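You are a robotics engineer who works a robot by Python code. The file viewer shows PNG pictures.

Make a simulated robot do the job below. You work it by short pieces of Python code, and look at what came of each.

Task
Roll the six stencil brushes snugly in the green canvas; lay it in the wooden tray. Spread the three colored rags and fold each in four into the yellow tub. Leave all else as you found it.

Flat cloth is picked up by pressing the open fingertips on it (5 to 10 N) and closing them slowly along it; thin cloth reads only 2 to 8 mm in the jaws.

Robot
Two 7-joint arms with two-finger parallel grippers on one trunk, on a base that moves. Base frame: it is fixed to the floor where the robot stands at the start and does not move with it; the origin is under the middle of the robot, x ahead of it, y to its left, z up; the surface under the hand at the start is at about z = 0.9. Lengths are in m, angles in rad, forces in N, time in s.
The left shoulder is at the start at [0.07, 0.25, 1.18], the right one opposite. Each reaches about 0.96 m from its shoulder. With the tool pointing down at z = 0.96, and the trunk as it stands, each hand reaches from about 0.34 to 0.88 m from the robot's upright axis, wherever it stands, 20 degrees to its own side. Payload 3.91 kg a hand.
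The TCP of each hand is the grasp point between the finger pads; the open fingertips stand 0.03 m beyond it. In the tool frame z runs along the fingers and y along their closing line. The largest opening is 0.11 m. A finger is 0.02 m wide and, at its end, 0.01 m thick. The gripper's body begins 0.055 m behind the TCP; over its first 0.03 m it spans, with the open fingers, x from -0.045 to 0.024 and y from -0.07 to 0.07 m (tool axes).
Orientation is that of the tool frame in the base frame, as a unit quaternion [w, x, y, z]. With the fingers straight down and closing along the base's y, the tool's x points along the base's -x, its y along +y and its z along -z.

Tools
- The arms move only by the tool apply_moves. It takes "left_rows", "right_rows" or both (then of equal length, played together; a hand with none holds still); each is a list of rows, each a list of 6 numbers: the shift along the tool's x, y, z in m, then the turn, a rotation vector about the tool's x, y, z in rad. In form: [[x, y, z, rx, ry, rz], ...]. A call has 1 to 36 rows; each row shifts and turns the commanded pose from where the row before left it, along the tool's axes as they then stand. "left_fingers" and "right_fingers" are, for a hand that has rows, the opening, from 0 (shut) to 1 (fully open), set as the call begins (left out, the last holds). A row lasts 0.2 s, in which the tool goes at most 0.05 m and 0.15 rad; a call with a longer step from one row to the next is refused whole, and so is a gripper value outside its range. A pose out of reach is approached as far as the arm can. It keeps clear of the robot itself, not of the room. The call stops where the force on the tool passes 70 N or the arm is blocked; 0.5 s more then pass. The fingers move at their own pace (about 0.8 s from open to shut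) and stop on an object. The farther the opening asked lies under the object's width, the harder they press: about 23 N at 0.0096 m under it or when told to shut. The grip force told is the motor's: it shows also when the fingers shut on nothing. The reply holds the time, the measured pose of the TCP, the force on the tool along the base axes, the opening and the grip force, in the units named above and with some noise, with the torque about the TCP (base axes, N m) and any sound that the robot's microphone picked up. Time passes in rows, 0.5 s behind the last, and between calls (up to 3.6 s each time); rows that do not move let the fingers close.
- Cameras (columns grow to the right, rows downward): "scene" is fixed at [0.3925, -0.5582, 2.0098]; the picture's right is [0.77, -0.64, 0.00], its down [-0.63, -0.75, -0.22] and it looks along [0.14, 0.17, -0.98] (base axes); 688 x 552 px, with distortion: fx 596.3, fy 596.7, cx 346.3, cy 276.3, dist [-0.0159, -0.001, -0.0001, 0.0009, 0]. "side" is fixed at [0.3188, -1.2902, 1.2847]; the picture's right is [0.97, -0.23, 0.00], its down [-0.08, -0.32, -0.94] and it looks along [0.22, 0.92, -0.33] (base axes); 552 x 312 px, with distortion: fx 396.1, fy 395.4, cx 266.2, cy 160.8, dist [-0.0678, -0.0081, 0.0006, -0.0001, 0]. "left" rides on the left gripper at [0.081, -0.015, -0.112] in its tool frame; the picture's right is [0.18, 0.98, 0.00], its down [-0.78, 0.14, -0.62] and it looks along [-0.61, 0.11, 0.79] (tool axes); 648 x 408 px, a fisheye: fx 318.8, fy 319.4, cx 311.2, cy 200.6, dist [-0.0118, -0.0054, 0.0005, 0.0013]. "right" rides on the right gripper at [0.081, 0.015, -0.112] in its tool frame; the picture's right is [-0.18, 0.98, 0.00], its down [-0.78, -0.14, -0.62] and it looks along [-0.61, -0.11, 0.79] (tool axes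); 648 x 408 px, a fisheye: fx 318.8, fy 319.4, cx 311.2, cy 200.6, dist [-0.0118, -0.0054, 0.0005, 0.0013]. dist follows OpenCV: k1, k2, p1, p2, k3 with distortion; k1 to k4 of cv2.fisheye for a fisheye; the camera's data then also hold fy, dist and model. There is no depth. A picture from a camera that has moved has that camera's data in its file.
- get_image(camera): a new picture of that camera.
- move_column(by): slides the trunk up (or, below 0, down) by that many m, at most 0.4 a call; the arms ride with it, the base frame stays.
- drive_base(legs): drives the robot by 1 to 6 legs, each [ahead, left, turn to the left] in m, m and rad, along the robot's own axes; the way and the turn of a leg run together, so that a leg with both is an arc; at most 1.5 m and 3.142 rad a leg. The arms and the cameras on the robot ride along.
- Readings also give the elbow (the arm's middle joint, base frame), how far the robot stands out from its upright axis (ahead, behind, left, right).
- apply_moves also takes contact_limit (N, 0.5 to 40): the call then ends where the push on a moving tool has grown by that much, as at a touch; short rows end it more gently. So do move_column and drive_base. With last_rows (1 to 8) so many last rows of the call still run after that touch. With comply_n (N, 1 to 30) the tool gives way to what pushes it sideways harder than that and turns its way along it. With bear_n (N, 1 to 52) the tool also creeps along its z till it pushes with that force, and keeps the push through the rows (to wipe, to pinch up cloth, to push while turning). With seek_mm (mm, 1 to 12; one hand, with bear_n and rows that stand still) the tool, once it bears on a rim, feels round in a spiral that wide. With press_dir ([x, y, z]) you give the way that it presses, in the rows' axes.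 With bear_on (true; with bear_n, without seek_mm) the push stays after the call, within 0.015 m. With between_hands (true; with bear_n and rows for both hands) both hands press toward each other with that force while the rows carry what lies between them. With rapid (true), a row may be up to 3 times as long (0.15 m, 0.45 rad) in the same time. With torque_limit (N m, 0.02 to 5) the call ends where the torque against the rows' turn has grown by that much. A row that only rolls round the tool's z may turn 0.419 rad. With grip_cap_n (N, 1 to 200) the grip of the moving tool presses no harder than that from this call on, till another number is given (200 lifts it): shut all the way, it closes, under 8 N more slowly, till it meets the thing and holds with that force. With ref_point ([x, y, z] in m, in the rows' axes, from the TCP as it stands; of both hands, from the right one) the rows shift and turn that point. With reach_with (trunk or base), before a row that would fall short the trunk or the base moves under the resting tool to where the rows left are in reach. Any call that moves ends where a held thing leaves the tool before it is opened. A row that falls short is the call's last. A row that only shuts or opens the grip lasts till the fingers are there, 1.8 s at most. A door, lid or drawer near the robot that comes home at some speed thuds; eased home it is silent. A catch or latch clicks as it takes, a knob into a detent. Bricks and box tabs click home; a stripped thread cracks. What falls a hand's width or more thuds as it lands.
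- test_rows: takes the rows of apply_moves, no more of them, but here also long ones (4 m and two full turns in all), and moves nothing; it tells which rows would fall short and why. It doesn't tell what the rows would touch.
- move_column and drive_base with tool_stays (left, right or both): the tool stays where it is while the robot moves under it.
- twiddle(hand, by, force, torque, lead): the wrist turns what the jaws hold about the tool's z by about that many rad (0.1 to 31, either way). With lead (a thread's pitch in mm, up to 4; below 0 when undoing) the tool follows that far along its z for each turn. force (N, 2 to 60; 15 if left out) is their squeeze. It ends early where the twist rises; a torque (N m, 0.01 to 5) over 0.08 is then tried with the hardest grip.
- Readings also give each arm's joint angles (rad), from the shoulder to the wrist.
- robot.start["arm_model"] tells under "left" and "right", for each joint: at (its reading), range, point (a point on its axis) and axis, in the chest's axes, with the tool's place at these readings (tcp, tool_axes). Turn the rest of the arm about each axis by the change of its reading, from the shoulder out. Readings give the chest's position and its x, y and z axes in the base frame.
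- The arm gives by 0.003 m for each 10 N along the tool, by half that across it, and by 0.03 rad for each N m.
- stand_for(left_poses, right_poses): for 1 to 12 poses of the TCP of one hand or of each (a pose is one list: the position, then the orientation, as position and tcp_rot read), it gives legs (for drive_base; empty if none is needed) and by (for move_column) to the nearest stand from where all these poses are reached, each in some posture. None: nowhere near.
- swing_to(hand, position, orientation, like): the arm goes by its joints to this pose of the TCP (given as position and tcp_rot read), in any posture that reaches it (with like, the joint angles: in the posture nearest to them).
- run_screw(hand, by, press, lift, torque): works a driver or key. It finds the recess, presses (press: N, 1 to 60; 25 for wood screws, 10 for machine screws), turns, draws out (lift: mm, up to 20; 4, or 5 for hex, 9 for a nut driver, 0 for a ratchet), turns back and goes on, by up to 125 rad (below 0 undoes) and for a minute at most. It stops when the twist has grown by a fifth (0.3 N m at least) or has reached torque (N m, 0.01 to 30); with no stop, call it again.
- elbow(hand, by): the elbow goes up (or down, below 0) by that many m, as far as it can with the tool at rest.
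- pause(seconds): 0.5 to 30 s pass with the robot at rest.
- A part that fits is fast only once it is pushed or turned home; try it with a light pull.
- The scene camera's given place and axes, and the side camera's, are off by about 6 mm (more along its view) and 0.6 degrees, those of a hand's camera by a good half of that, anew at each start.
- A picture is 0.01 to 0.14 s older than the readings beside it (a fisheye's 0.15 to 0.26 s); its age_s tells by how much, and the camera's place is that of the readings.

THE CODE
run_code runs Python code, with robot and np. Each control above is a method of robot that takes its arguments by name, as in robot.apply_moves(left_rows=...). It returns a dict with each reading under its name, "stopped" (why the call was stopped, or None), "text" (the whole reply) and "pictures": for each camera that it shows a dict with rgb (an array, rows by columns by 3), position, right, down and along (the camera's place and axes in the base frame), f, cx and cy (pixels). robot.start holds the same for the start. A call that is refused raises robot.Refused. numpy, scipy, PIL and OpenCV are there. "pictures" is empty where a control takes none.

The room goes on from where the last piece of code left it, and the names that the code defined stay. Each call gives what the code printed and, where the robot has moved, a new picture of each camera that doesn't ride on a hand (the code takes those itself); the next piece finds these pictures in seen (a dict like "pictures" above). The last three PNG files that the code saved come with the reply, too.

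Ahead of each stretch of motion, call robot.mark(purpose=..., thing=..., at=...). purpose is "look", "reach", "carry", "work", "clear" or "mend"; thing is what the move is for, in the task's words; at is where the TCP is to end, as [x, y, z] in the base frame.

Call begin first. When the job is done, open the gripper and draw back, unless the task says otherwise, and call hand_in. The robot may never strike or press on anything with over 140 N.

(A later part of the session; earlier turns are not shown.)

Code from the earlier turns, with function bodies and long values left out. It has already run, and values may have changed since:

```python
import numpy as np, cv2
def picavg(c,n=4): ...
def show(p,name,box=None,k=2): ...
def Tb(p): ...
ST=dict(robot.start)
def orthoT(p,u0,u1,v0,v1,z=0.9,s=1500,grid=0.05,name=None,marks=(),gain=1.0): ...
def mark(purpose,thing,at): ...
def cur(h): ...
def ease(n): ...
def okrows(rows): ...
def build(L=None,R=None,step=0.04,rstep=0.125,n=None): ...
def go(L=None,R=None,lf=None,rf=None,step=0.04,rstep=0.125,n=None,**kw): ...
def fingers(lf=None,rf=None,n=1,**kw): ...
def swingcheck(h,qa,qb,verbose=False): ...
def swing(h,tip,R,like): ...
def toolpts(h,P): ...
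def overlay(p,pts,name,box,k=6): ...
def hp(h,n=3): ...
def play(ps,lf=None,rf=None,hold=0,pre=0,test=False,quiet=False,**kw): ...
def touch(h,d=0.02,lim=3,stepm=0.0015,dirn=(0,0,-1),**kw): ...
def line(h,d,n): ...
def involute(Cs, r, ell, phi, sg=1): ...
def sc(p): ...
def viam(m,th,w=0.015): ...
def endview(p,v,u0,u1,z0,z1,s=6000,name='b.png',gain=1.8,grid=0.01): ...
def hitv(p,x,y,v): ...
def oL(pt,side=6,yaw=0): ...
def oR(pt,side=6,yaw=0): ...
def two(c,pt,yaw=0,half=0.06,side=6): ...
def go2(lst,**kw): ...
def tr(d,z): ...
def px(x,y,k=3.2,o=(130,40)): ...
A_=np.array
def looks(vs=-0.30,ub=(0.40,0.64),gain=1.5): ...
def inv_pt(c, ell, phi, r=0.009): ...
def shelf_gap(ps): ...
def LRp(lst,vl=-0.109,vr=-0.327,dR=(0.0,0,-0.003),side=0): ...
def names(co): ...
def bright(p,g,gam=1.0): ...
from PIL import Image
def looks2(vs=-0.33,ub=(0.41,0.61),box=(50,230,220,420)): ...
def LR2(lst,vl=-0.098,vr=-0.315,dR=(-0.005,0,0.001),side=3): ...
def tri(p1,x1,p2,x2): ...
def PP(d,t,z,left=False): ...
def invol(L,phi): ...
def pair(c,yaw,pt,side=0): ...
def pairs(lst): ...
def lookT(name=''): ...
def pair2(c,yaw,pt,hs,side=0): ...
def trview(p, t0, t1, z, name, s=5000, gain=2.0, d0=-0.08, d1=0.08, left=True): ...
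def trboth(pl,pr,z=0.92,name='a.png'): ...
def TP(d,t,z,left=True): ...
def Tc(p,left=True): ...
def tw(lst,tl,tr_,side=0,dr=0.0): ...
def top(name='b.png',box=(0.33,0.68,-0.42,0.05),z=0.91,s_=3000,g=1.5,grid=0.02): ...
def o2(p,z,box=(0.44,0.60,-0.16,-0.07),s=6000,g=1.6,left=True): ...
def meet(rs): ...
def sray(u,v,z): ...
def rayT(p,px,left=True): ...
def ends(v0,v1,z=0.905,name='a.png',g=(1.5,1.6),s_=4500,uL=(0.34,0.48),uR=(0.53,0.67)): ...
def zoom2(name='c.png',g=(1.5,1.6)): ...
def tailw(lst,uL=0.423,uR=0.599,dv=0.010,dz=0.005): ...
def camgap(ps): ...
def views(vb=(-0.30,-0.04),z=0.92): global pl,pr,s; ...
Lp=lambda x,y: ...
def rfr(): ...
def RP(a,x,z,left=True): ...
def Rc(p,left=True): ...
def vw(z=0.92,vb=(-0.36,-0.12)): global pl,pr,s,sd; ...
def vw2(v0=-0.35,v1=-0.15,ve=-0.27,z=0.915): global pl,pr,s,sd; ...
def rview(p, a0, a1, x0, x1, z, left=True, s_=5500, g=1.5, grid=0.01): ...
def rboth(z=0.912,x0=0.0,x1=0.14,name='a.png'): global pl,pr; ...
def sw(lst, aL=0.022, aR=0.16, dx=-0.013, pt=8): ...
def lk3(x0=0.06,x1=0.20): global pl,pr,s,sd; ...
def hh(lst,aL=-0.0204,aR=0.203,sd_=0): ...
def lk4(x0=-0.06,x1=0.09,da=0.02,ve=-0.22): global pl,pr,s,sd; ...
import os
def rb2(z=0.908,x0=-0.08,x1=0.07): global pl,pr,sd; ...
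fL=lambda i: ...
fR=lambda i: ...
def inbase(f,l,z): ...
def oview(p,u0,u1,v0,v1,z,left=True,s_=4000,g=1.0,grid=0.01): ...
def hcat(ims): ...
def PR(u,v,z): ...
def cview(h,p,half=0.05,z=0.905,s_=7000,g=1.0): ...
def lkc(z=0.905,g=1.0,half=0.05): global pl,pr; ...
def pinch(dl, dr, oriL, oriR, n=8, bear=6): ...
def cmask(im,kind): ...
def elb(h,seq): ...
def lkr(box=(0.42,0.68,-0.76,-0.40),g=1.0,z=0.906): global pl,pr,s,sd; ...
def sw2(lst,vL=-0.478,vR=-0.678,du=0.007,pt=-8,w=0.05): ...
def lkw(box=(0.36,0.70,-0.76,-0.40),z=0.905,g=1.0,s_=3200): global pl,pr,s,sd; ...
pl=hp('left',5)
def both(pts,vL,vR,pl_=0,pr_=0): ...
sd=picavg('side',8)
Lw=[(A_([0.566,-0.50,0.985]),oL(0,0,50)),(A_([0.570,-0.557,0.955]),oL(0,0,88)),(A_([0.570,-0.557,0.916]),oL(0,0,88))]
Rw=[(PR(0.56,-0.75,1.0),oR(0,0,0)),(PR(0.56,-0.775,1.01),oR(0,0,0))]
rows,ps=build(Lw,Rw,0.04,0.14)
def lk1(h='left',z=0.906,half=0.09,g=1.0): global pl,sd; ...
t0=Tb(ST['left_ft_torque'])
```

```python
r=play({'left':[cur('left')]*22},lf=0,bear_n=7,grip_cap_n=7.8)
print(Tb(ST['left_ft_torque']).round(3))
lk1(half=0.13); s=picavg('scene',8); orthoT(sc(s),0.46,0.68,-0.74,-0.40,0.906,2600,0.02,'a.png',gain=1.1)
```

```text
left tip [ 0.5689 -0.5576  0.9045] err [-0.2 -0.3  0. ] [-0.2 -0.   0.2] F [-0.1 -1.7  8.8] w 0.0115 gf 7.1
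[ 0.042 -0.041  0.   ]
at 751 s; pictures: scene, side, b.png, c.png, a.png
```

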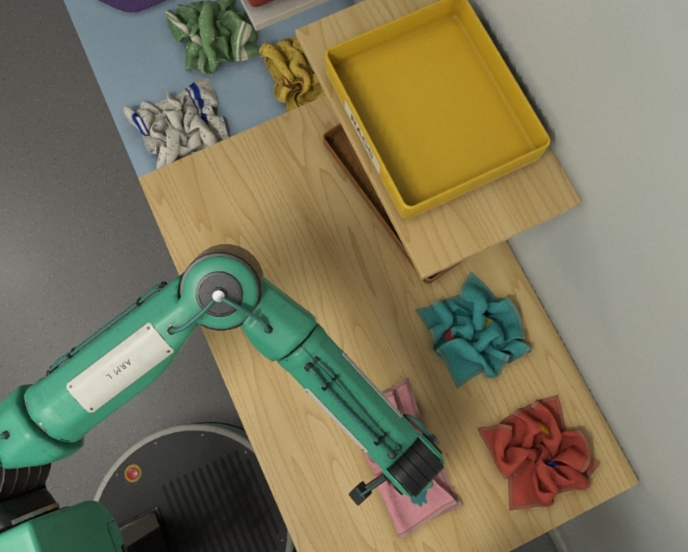

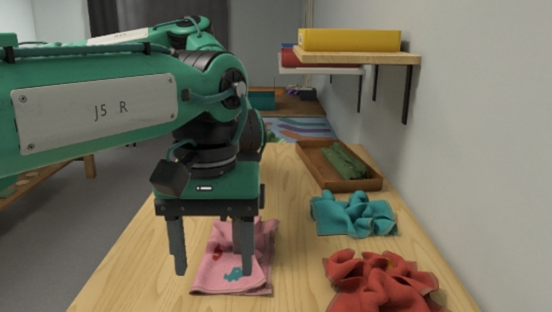

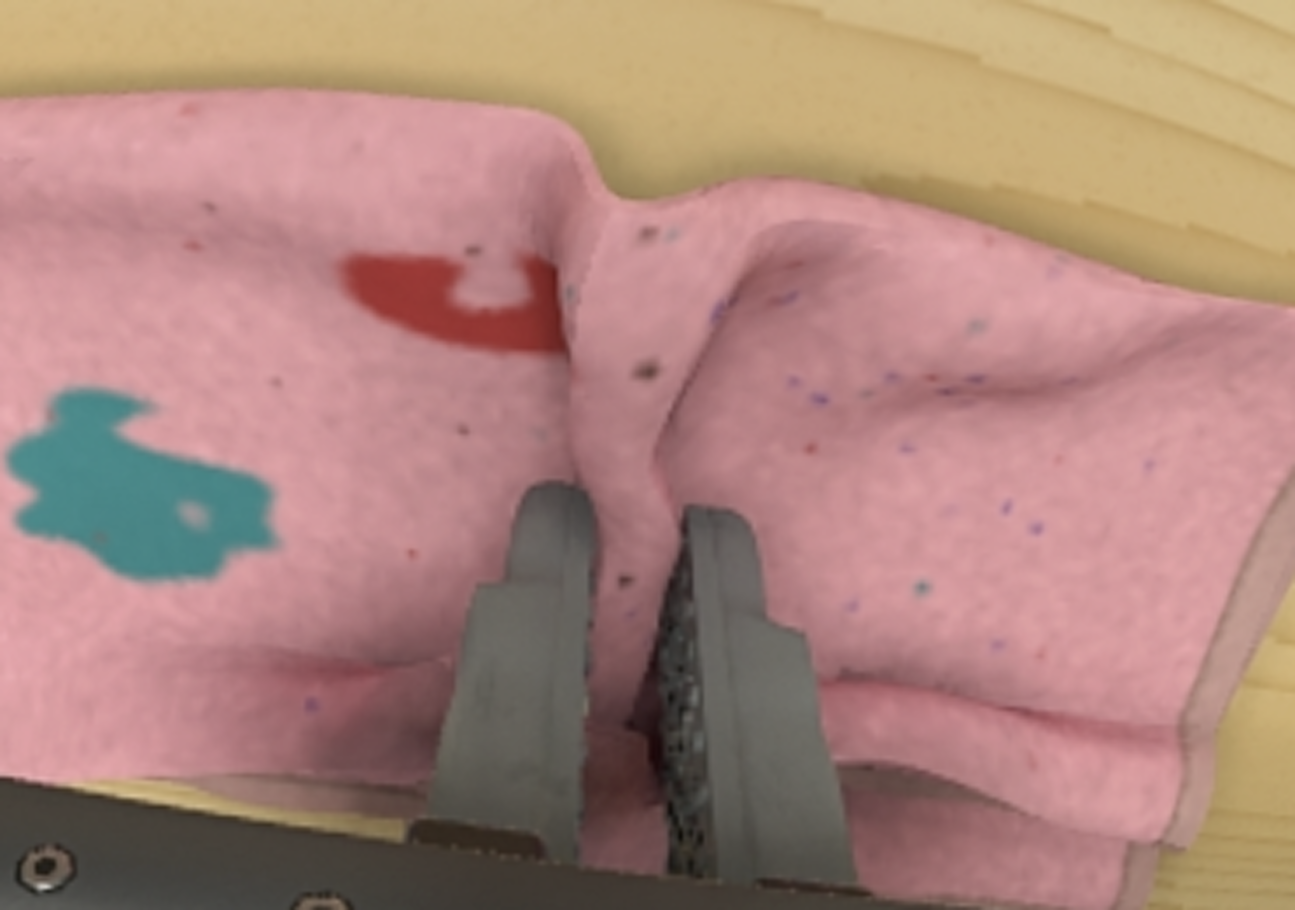

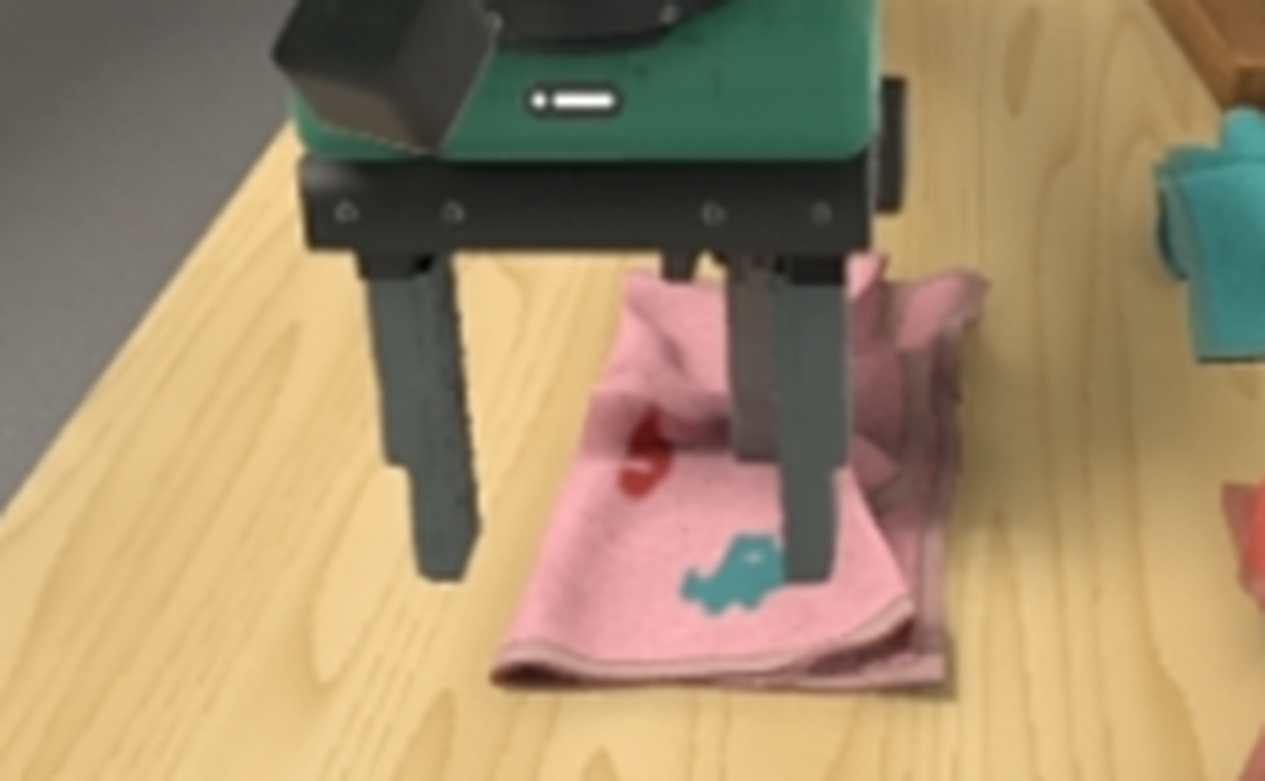

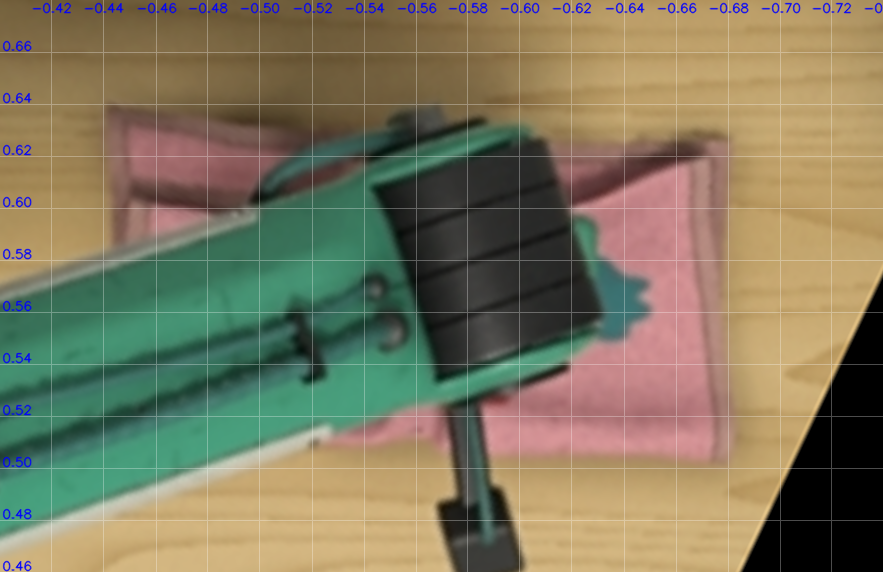

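```python
mark('mend','pink rag middle',[0.569,-0.554,0.936])
r=play({'left':[cur('left')]*3},lf=0.056,bear_n=5,grip_cap_n=200)
go(L=[(A_([0.569,-0.5565,0.912]),oL(0,0,88))],n=2)
lk1(half=0.075)
```

```text
left tip [ 0.5689 -0.5573  0.9046] err [0.  0.3 0.1] [0.1 0.  0. ] F [-0.2 -0.3  5.4] w 0.0554 gf 0.1
left tip [ 0.5685 -0.5561  0.9097] err [-0.5  0.4 -2.3] [-0.3 -0.2 -0.1] F [-0.2 -0.7  0.5] w 0.0558 gf 0.1
at 753 s; pictures: scene, side, a.png, b.png, c.png
```

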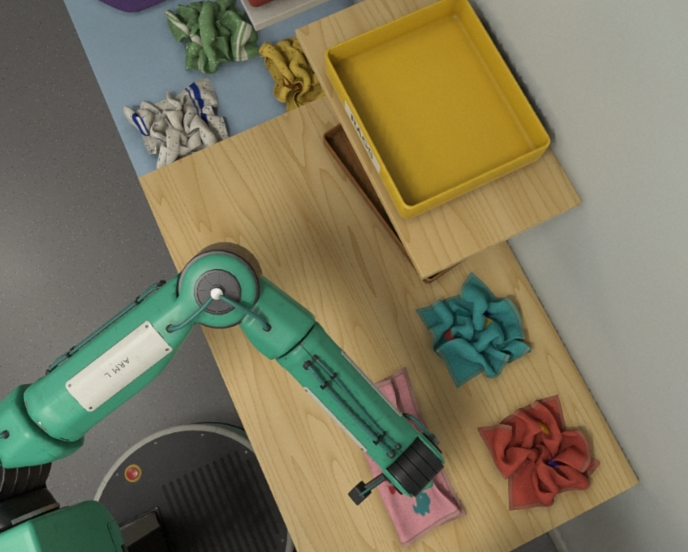

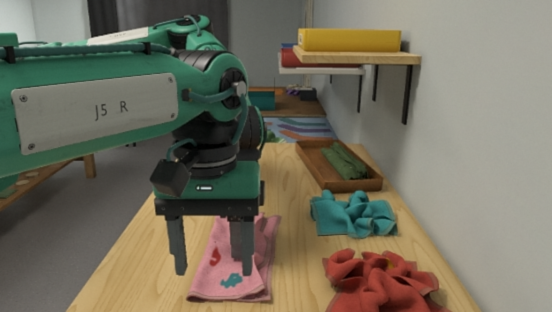

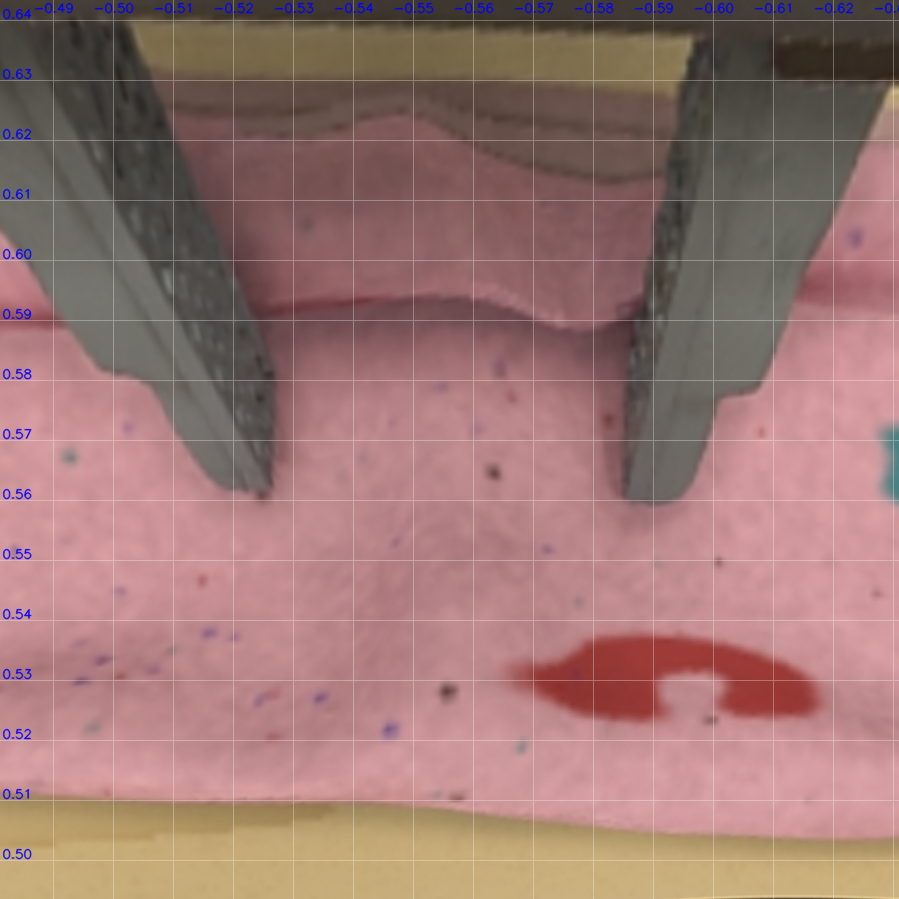

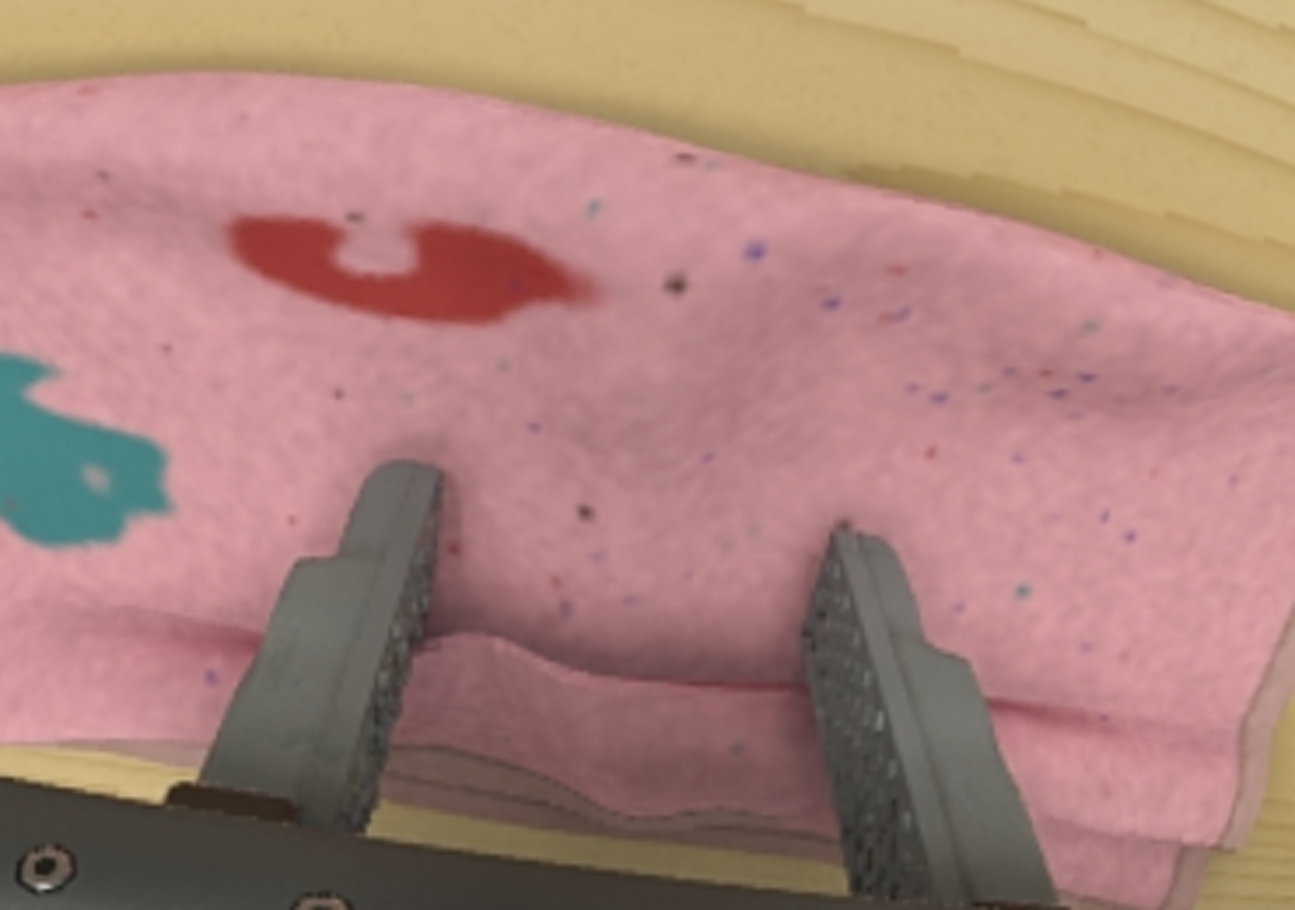

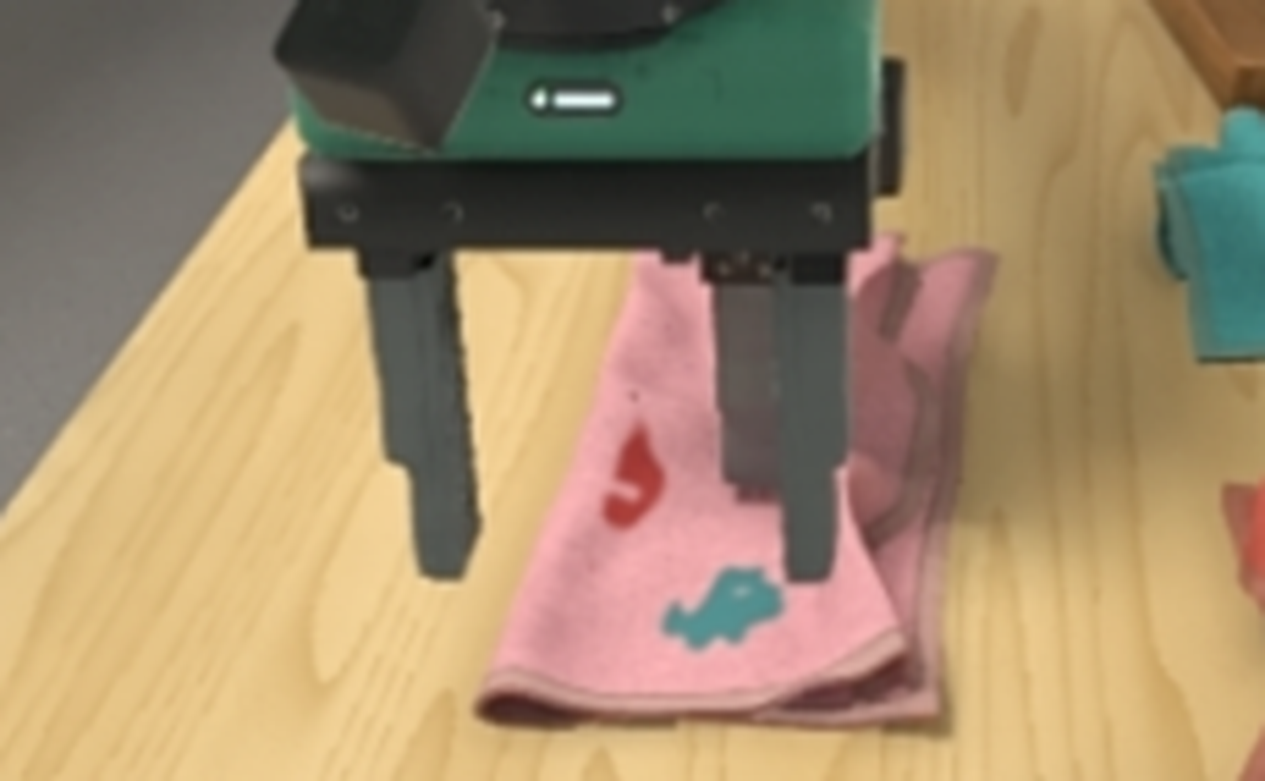

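```python
mark('reach','pink rag middle',[0.569,-0.556,0.935])
go(L=[(A_([0.568,-0.556,0.9085]),oL(0,0,88))],lf=0.0435,n=2)
go(L=[(A_([0.568,-0.556,0.906]),oL(0,0,88))],n=1)
r=play({'left':[cur('left')]*3},bear_n=7)
print(Tb(ST['left_ft_torque']).round(3))
r=play({'left':[cur('left')]*16},lf=0,bear_n=7,grip_cap_n=7.8)
print(Tb(ST['left_ft_torque']).round(3))
lk1(half=0.13); s=picavg('scene',8); orthoT(sc(s),0.46,0.68,-0.74,-0.40,0.906,2600,0.02,'a.png',gain=1.1)
```

```text
left tip [ 0.5685 -0.5558  0.9092] err [0.5 0.2 0.7] [ 0.5 -0.1 -0.1] F [-0.4 -0.3  0.8] w 0.0438 gf 0.0
left tip [ 0.5686 -0.5552  0.9058] err [ 0.6  0.8 -0.2] [-0.   0.3 -0.1] F [-0.1 -0.3  0.5] w 0.0438 gf 0.1
left tip [ 0.5684 -0.5557  0.9046] err [-0.3 -0.6 -1.2] [-0.1 -0.2  0. ] F [0.5 0.2 6.9] w 0.0438 gf 0.0
[ 0.028 -0.106 -0.01 ]
left tip [ 0.5685 -0.556   0.9048] err [ 0.1 -0.2  0.2] [-0.1 -0.1  0. ] F [-0.1 -0.8  6.5] w 0.0027 gf 8.1
[-0.031 -0.039 -0.01 ]
at 762 s; pictures: scene, side, b.png, c.png, a.png
```

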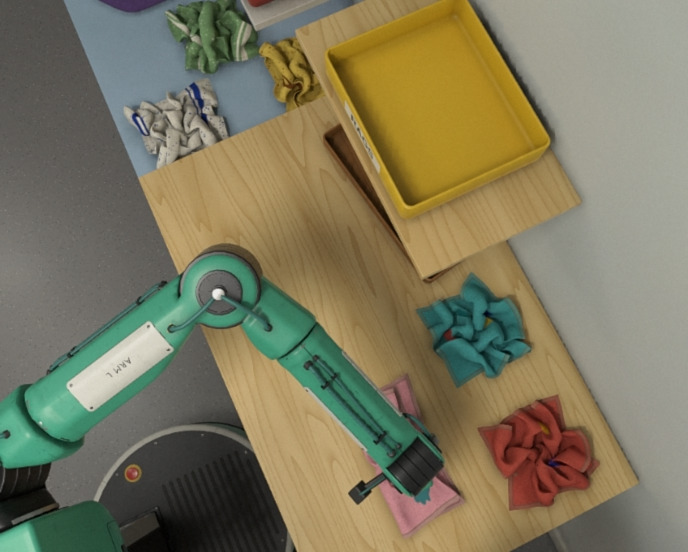

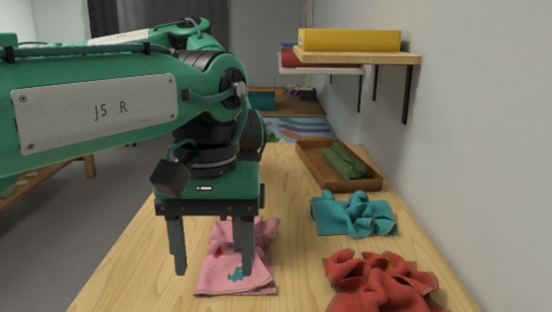

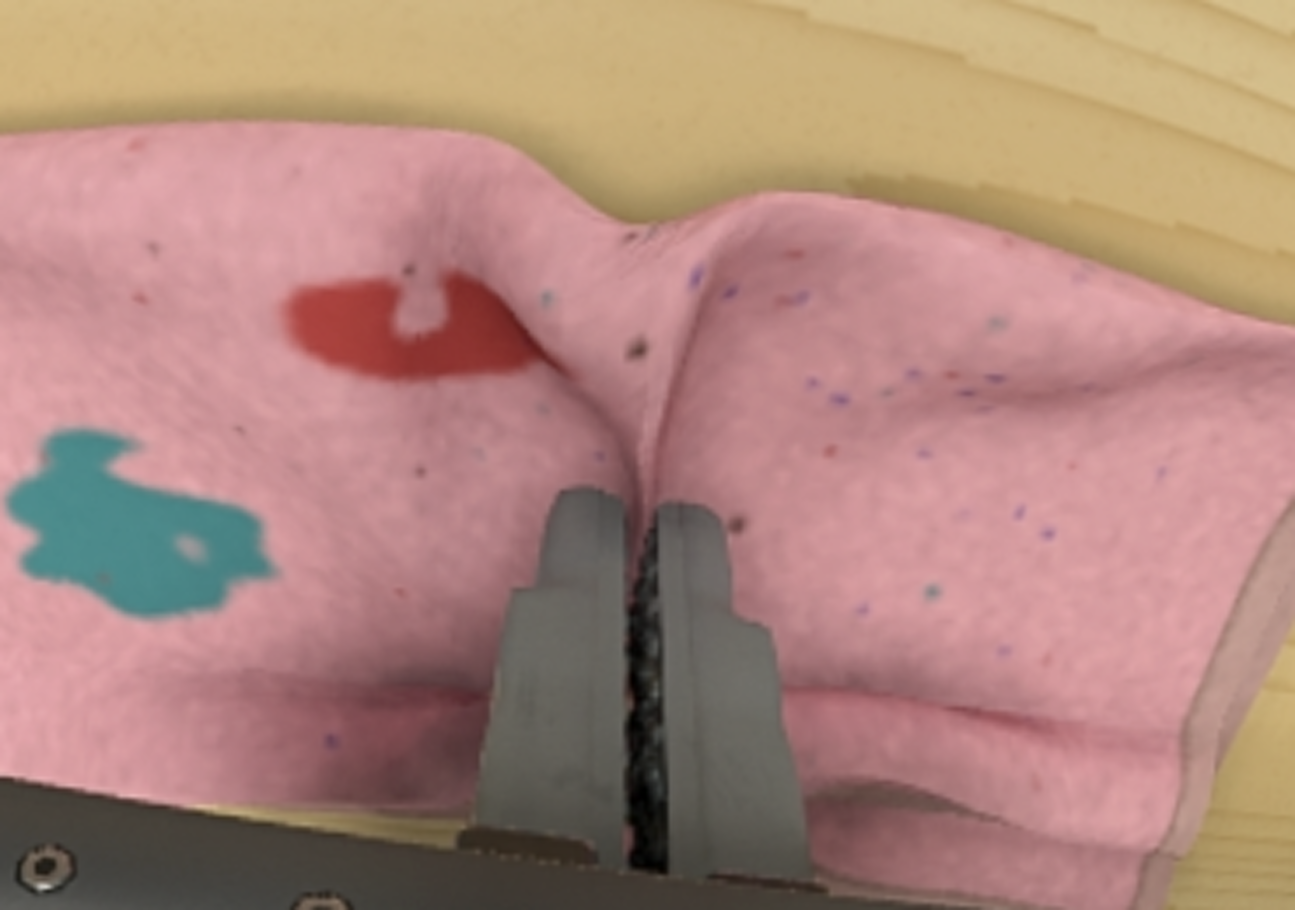

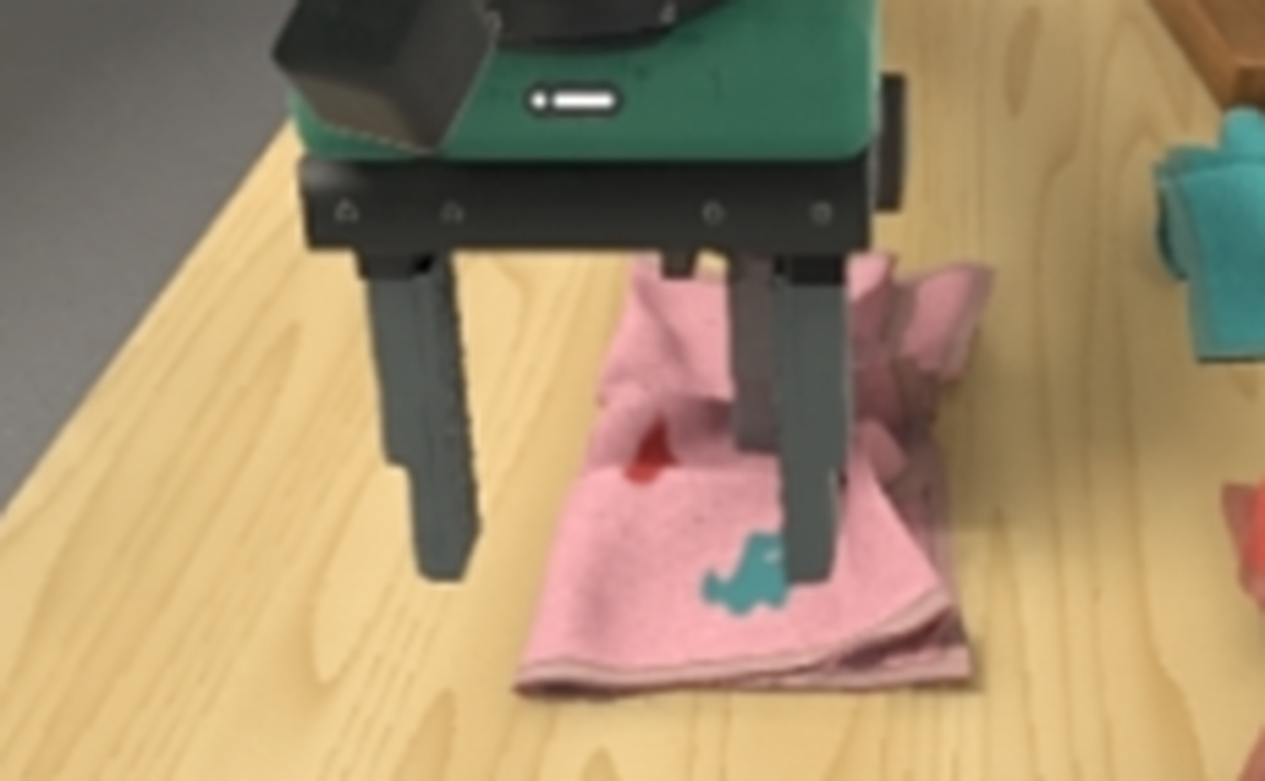

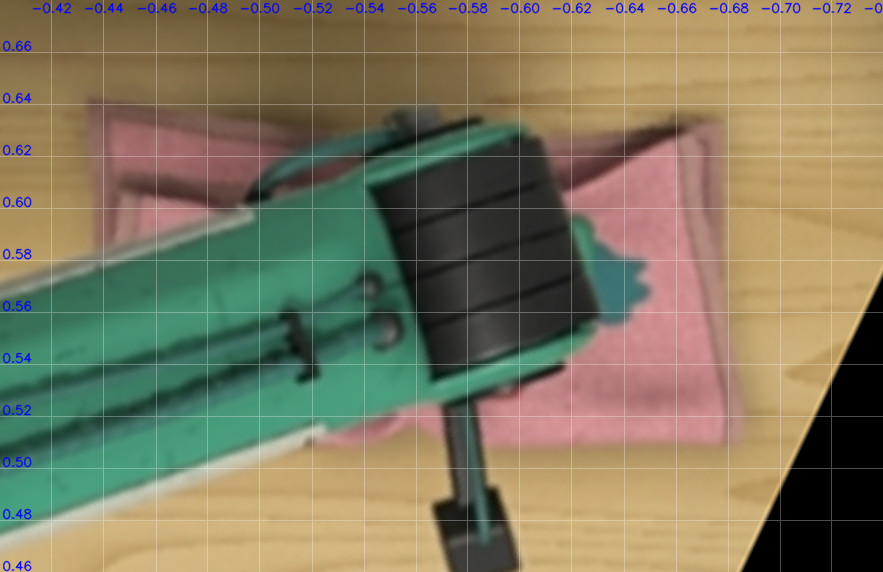

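```python
mark('work','pink rag',[0.5685,-0.556,0.975])
go(L=[(A_([0.5685,-0.556,0.945]),oL(0,0,88))],lf=0,grip_cap_n=200,pre=1,n=5,hold=1)
lk1(half=0.13); s=picavg('scene',8); orthoT(sc(s),0.46,0.68,-0.74,-0.40,0.906,2600,0.02,'a.png',gain=1.1)
pr=hp('right',5)
im=np.array(Image.open('a.png'))[...,:3]
Image.fromarray(hcat([im,cv2.resize(bright(pr,1,0.9)['rgb'][150:330,200:440],None,fx=3.2,fy=3.2,interpolation=cv2.INTER_CUBIC)])).save('a.png')
```

```text
left tip [ 0.5684 -0.5553  0.9417] err [-0.1  0.7 -3.3] [-0.1  0.1 -0.2] F [-0.2 -0.4  0.2] w 0.0022 gf 22.6
at 764 s; pictures: scene, side, b.png, c.png, a.png
```

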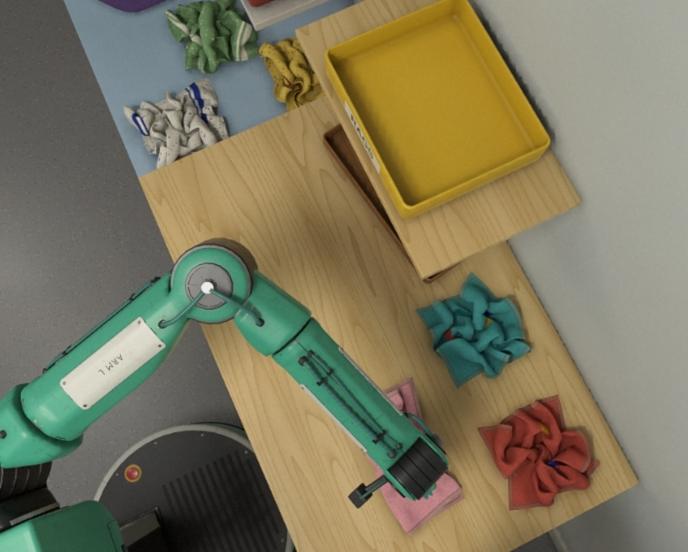

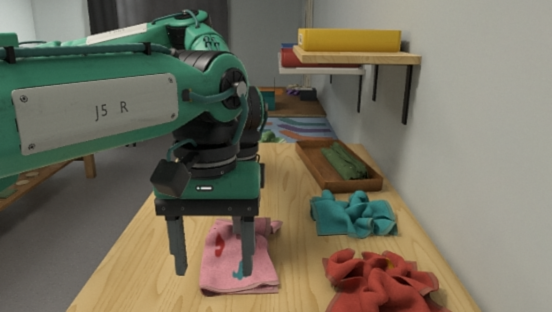

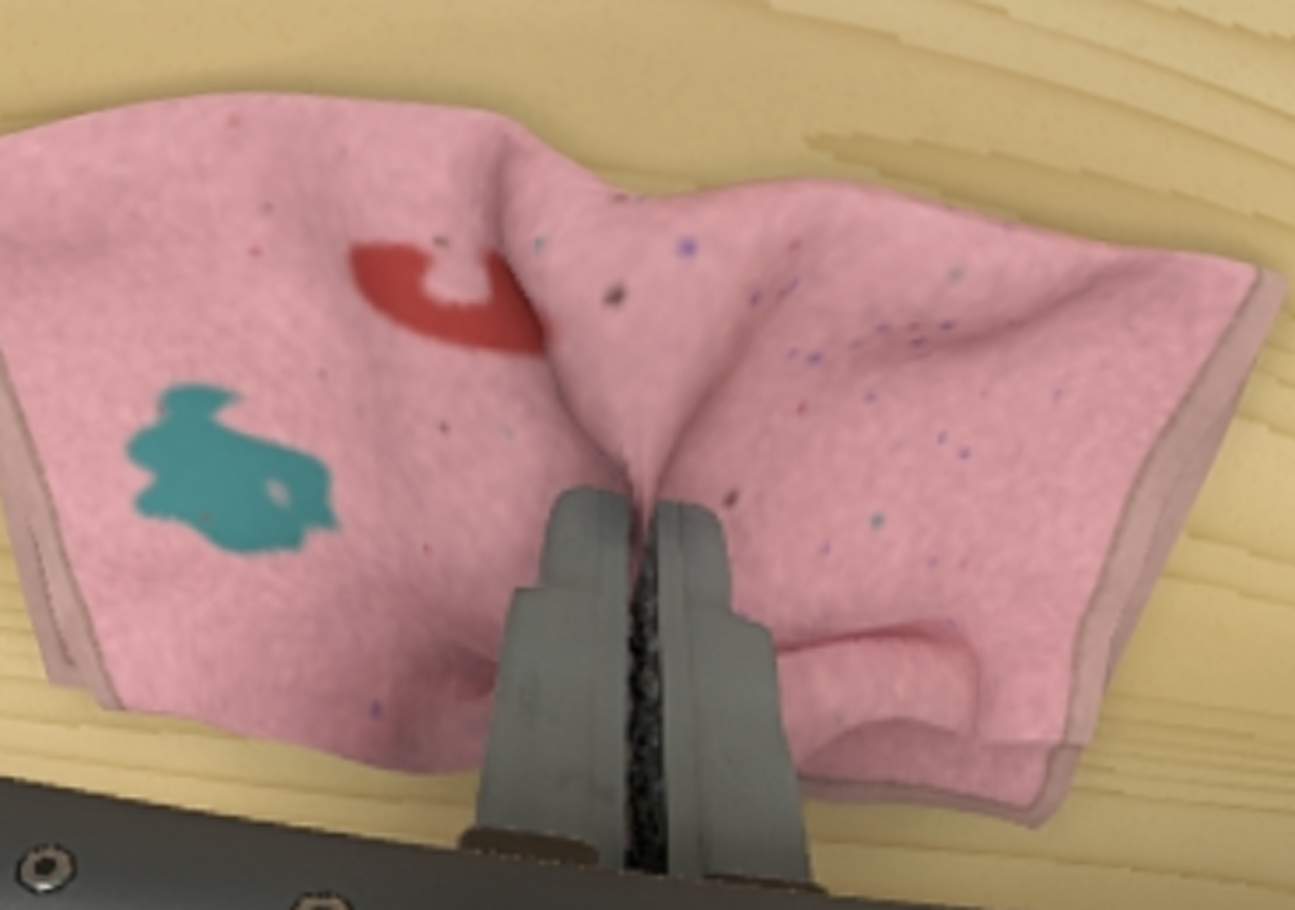

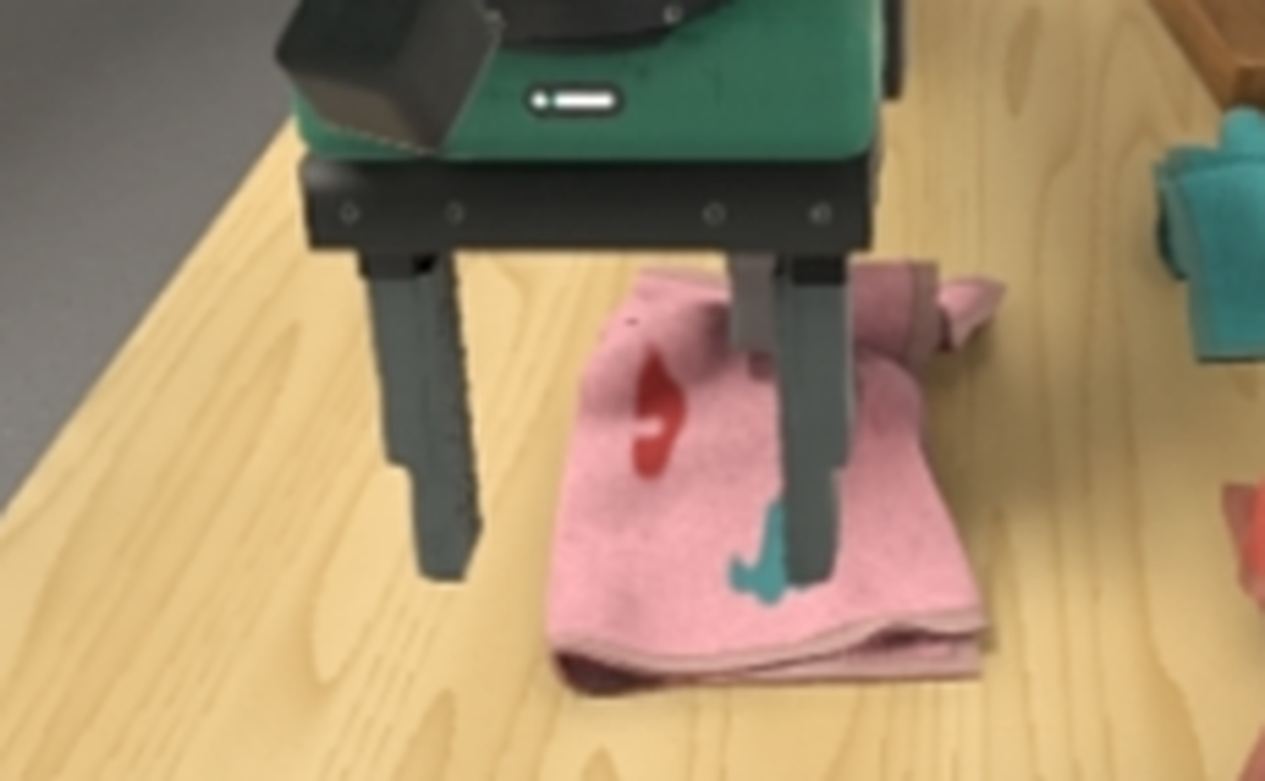

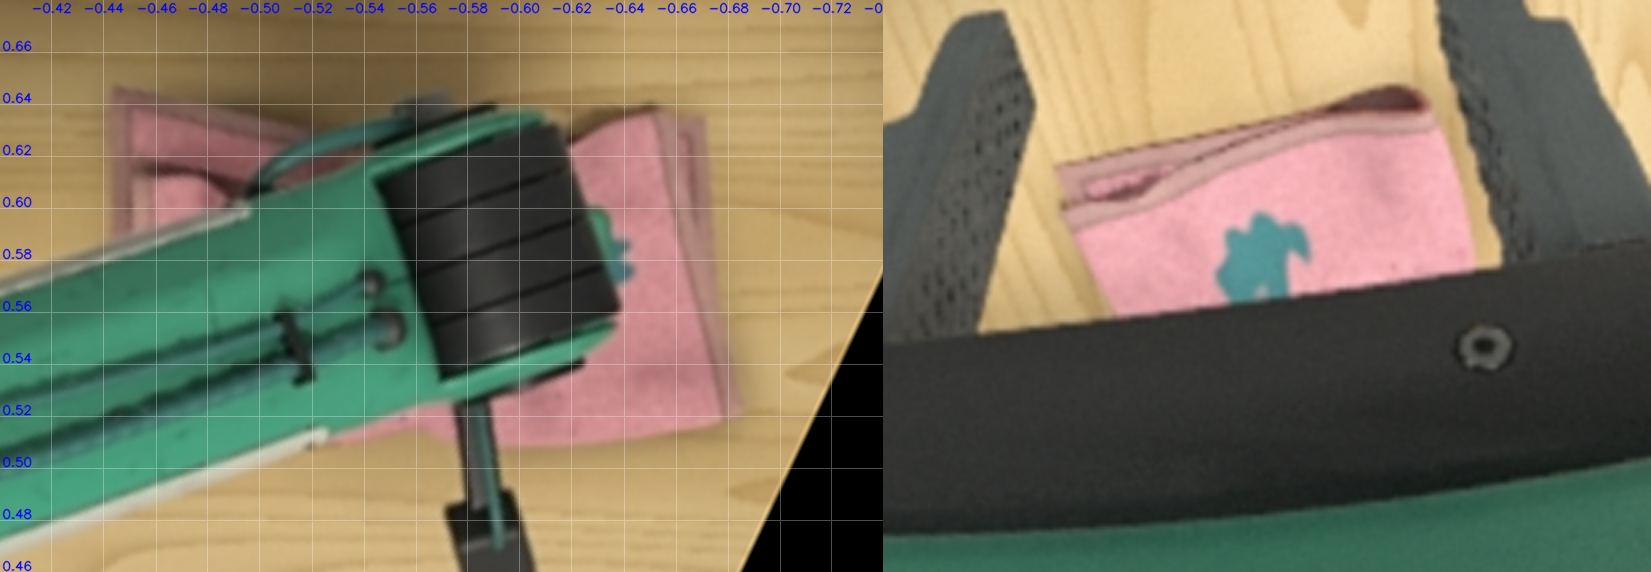

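```python
sd=picavg('side',16); s=picavg('scene',16)
a=cv2.resize(bright(sd,1.5,0.8)['rgb'][205:300,225:300],None,fx=10,fy=10,interpolation=cv2.INTER_CUBIC)
b=cv2.resize(bright(s,1.5,0.8)['rgb'][370:465,380:455],None,fx=10,fy=10,interpolation=cv2.INTER_CUBIC)
Image.fromarray(hcat([a,b])).save('a.png')
ims=[]
for z in (0.905,0.925):
    ims.append(oview(pl,0.56,0.68,-0.56,-0.42,z,True,4000,1.2,0.02))
    orthoT(sc(s),0.56,0.68,-0.56,-0.42,z,4000,0.02,'tmp.png',gain=1.4); ims.append(np.array(Image.open('tmp.png'))[...,:3]); os.remove('tmp.png')
Image.fromarray(np.vstack([hcat(ims[:2]),hcat(ims[2:])])).save('b.png')
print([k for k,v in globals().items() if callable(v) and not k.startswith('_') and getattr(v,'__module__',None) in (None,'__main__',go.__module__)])
```

```text
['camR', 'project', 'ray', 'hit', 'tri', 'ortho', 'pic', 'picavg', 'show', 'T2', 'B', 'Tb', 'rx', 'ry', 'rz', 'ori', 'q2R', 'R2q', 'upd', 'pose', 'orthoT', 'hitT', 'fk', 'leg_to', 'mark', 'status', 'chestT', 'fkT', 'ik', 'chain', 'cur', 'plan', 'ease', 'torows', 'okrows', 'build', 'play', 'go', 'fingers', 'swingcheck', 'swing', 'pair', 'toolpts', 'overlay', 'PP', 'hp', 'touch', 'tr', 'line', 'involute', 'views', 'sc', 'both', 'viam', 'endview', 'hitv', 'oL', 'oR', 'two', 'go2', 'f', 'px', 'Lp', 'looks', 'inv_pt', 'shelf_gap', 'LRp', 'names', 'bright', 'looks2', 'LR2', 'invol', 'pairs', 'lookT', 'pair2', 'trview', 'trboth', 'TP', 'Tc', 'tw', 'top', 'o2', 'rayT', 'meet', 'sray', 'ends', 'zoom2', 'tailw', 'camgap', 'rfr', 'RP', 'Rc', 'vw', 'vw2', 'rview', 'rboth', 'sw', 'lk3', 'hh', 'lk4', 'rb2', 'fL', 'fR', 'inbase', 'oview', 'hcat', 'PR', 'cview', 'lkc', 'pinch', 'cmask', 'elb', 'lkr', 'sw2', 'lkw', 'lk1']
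at 764 s; pictures: a.png, b.png
```

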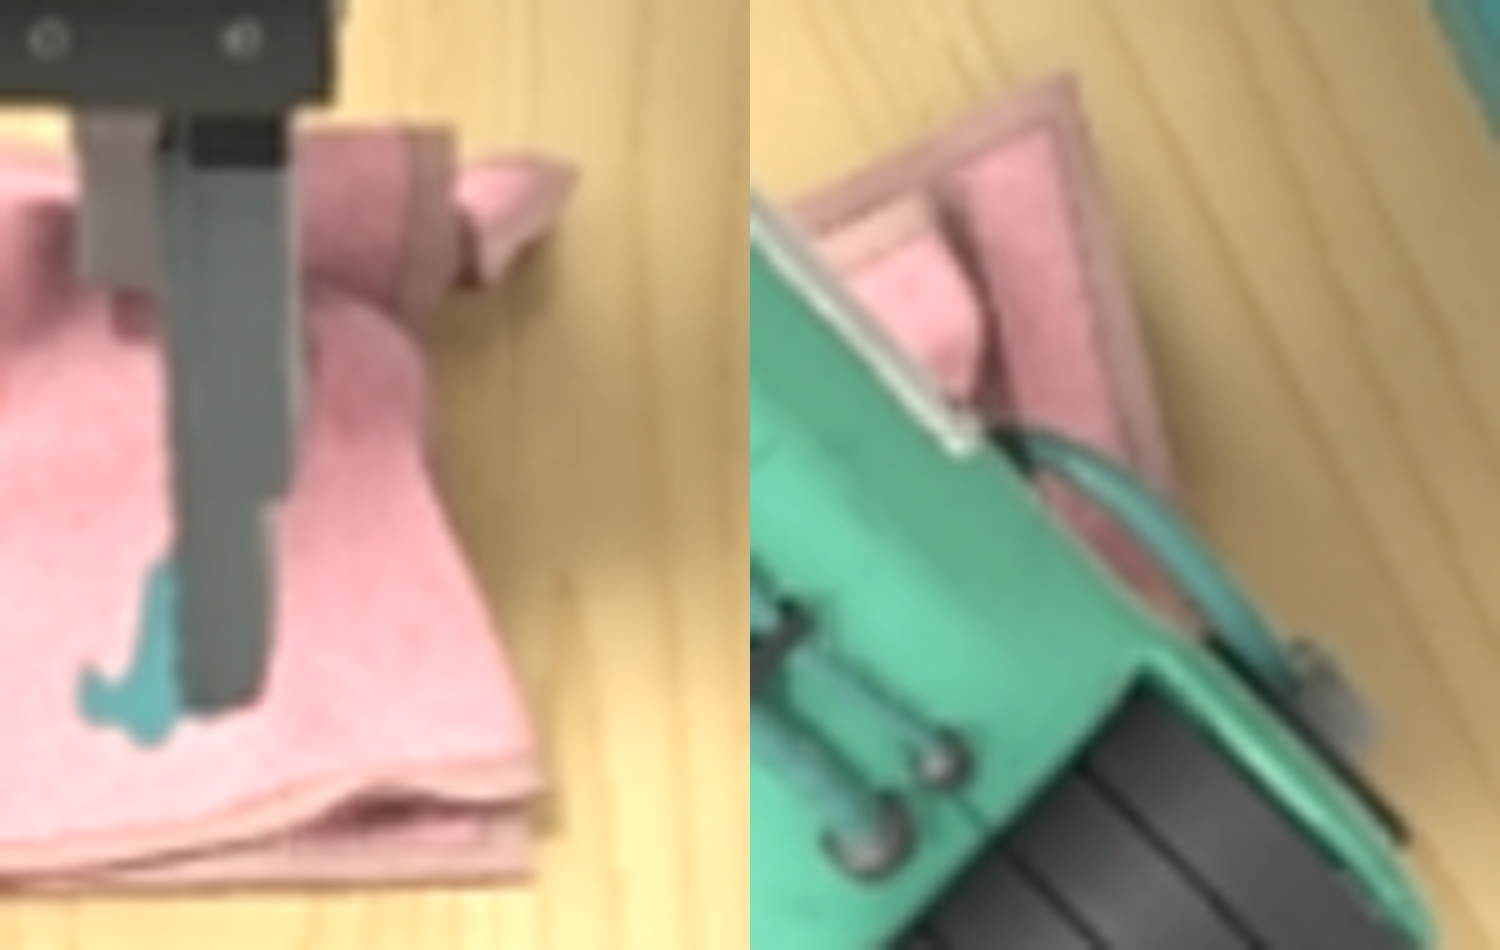

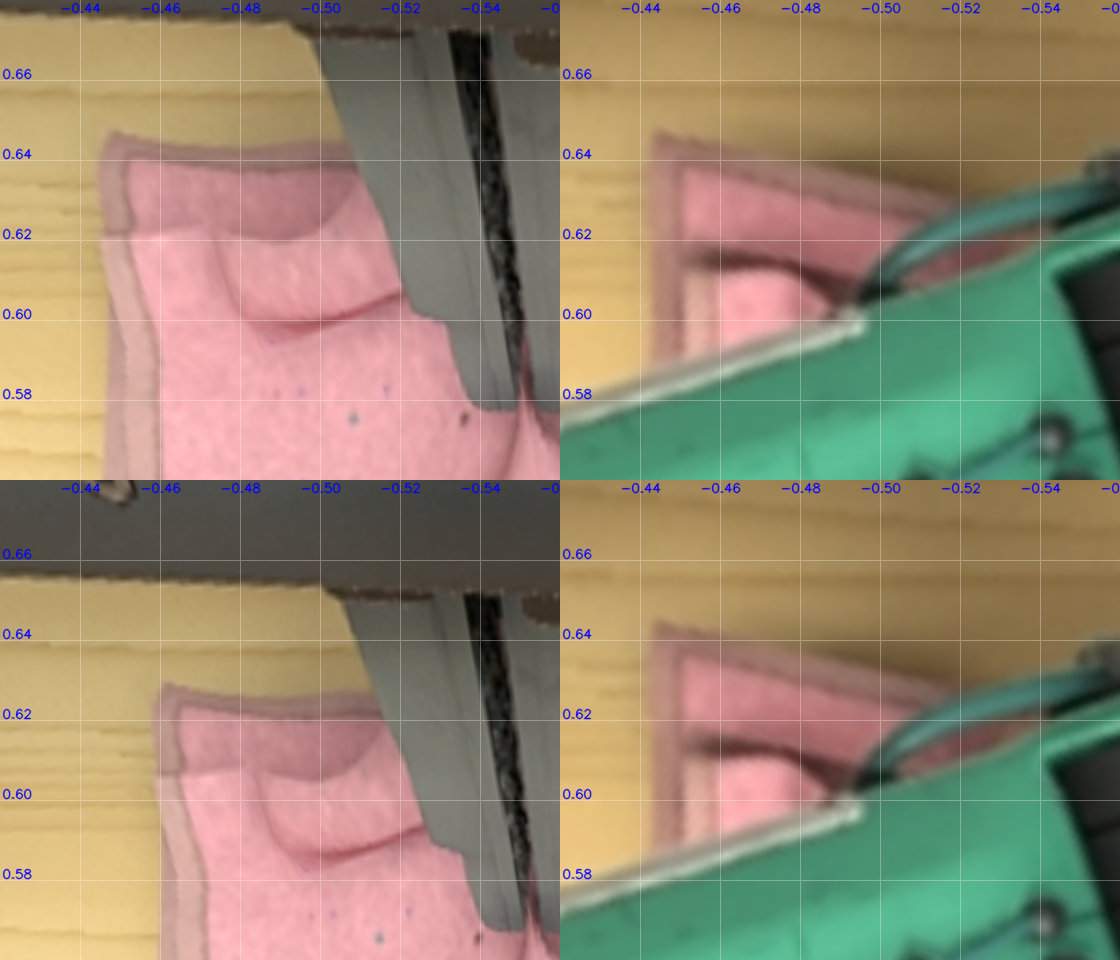

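```python
go(L=[(A_([0.5685,-0.556,0.985]),oL(0,0,88))],n=5,hold=1)
lk1(half=0.13); s=picavg('scene',8); orthoT(sc(s),0.46,0.68,-0.74,-0.40,0.906,2600,0.02,'a.png',gain=1.1)
pr=hp('right',5)
im=np.array(Image.open('a.png'))[...,:3]
Image.fromarray(hcat([im,cv2.resize(bright(pr,1,0.9)['rgb'][150:330,200:440],None,fx=3.2,fy=3.2,interpolation=cv2.INTER_CUBIC)])).save('a.png')
```

```text
left tip [ 0.5686 -0.5561  0.985 ] err [ 0.1 -0.1  0. ] [-0.   0.2  0.3] F [-0.5 -0.1  0.5] w 0.0022 gf 23.4
at 765 s; pictures: scene, side, b.png, c.png, a.png
```

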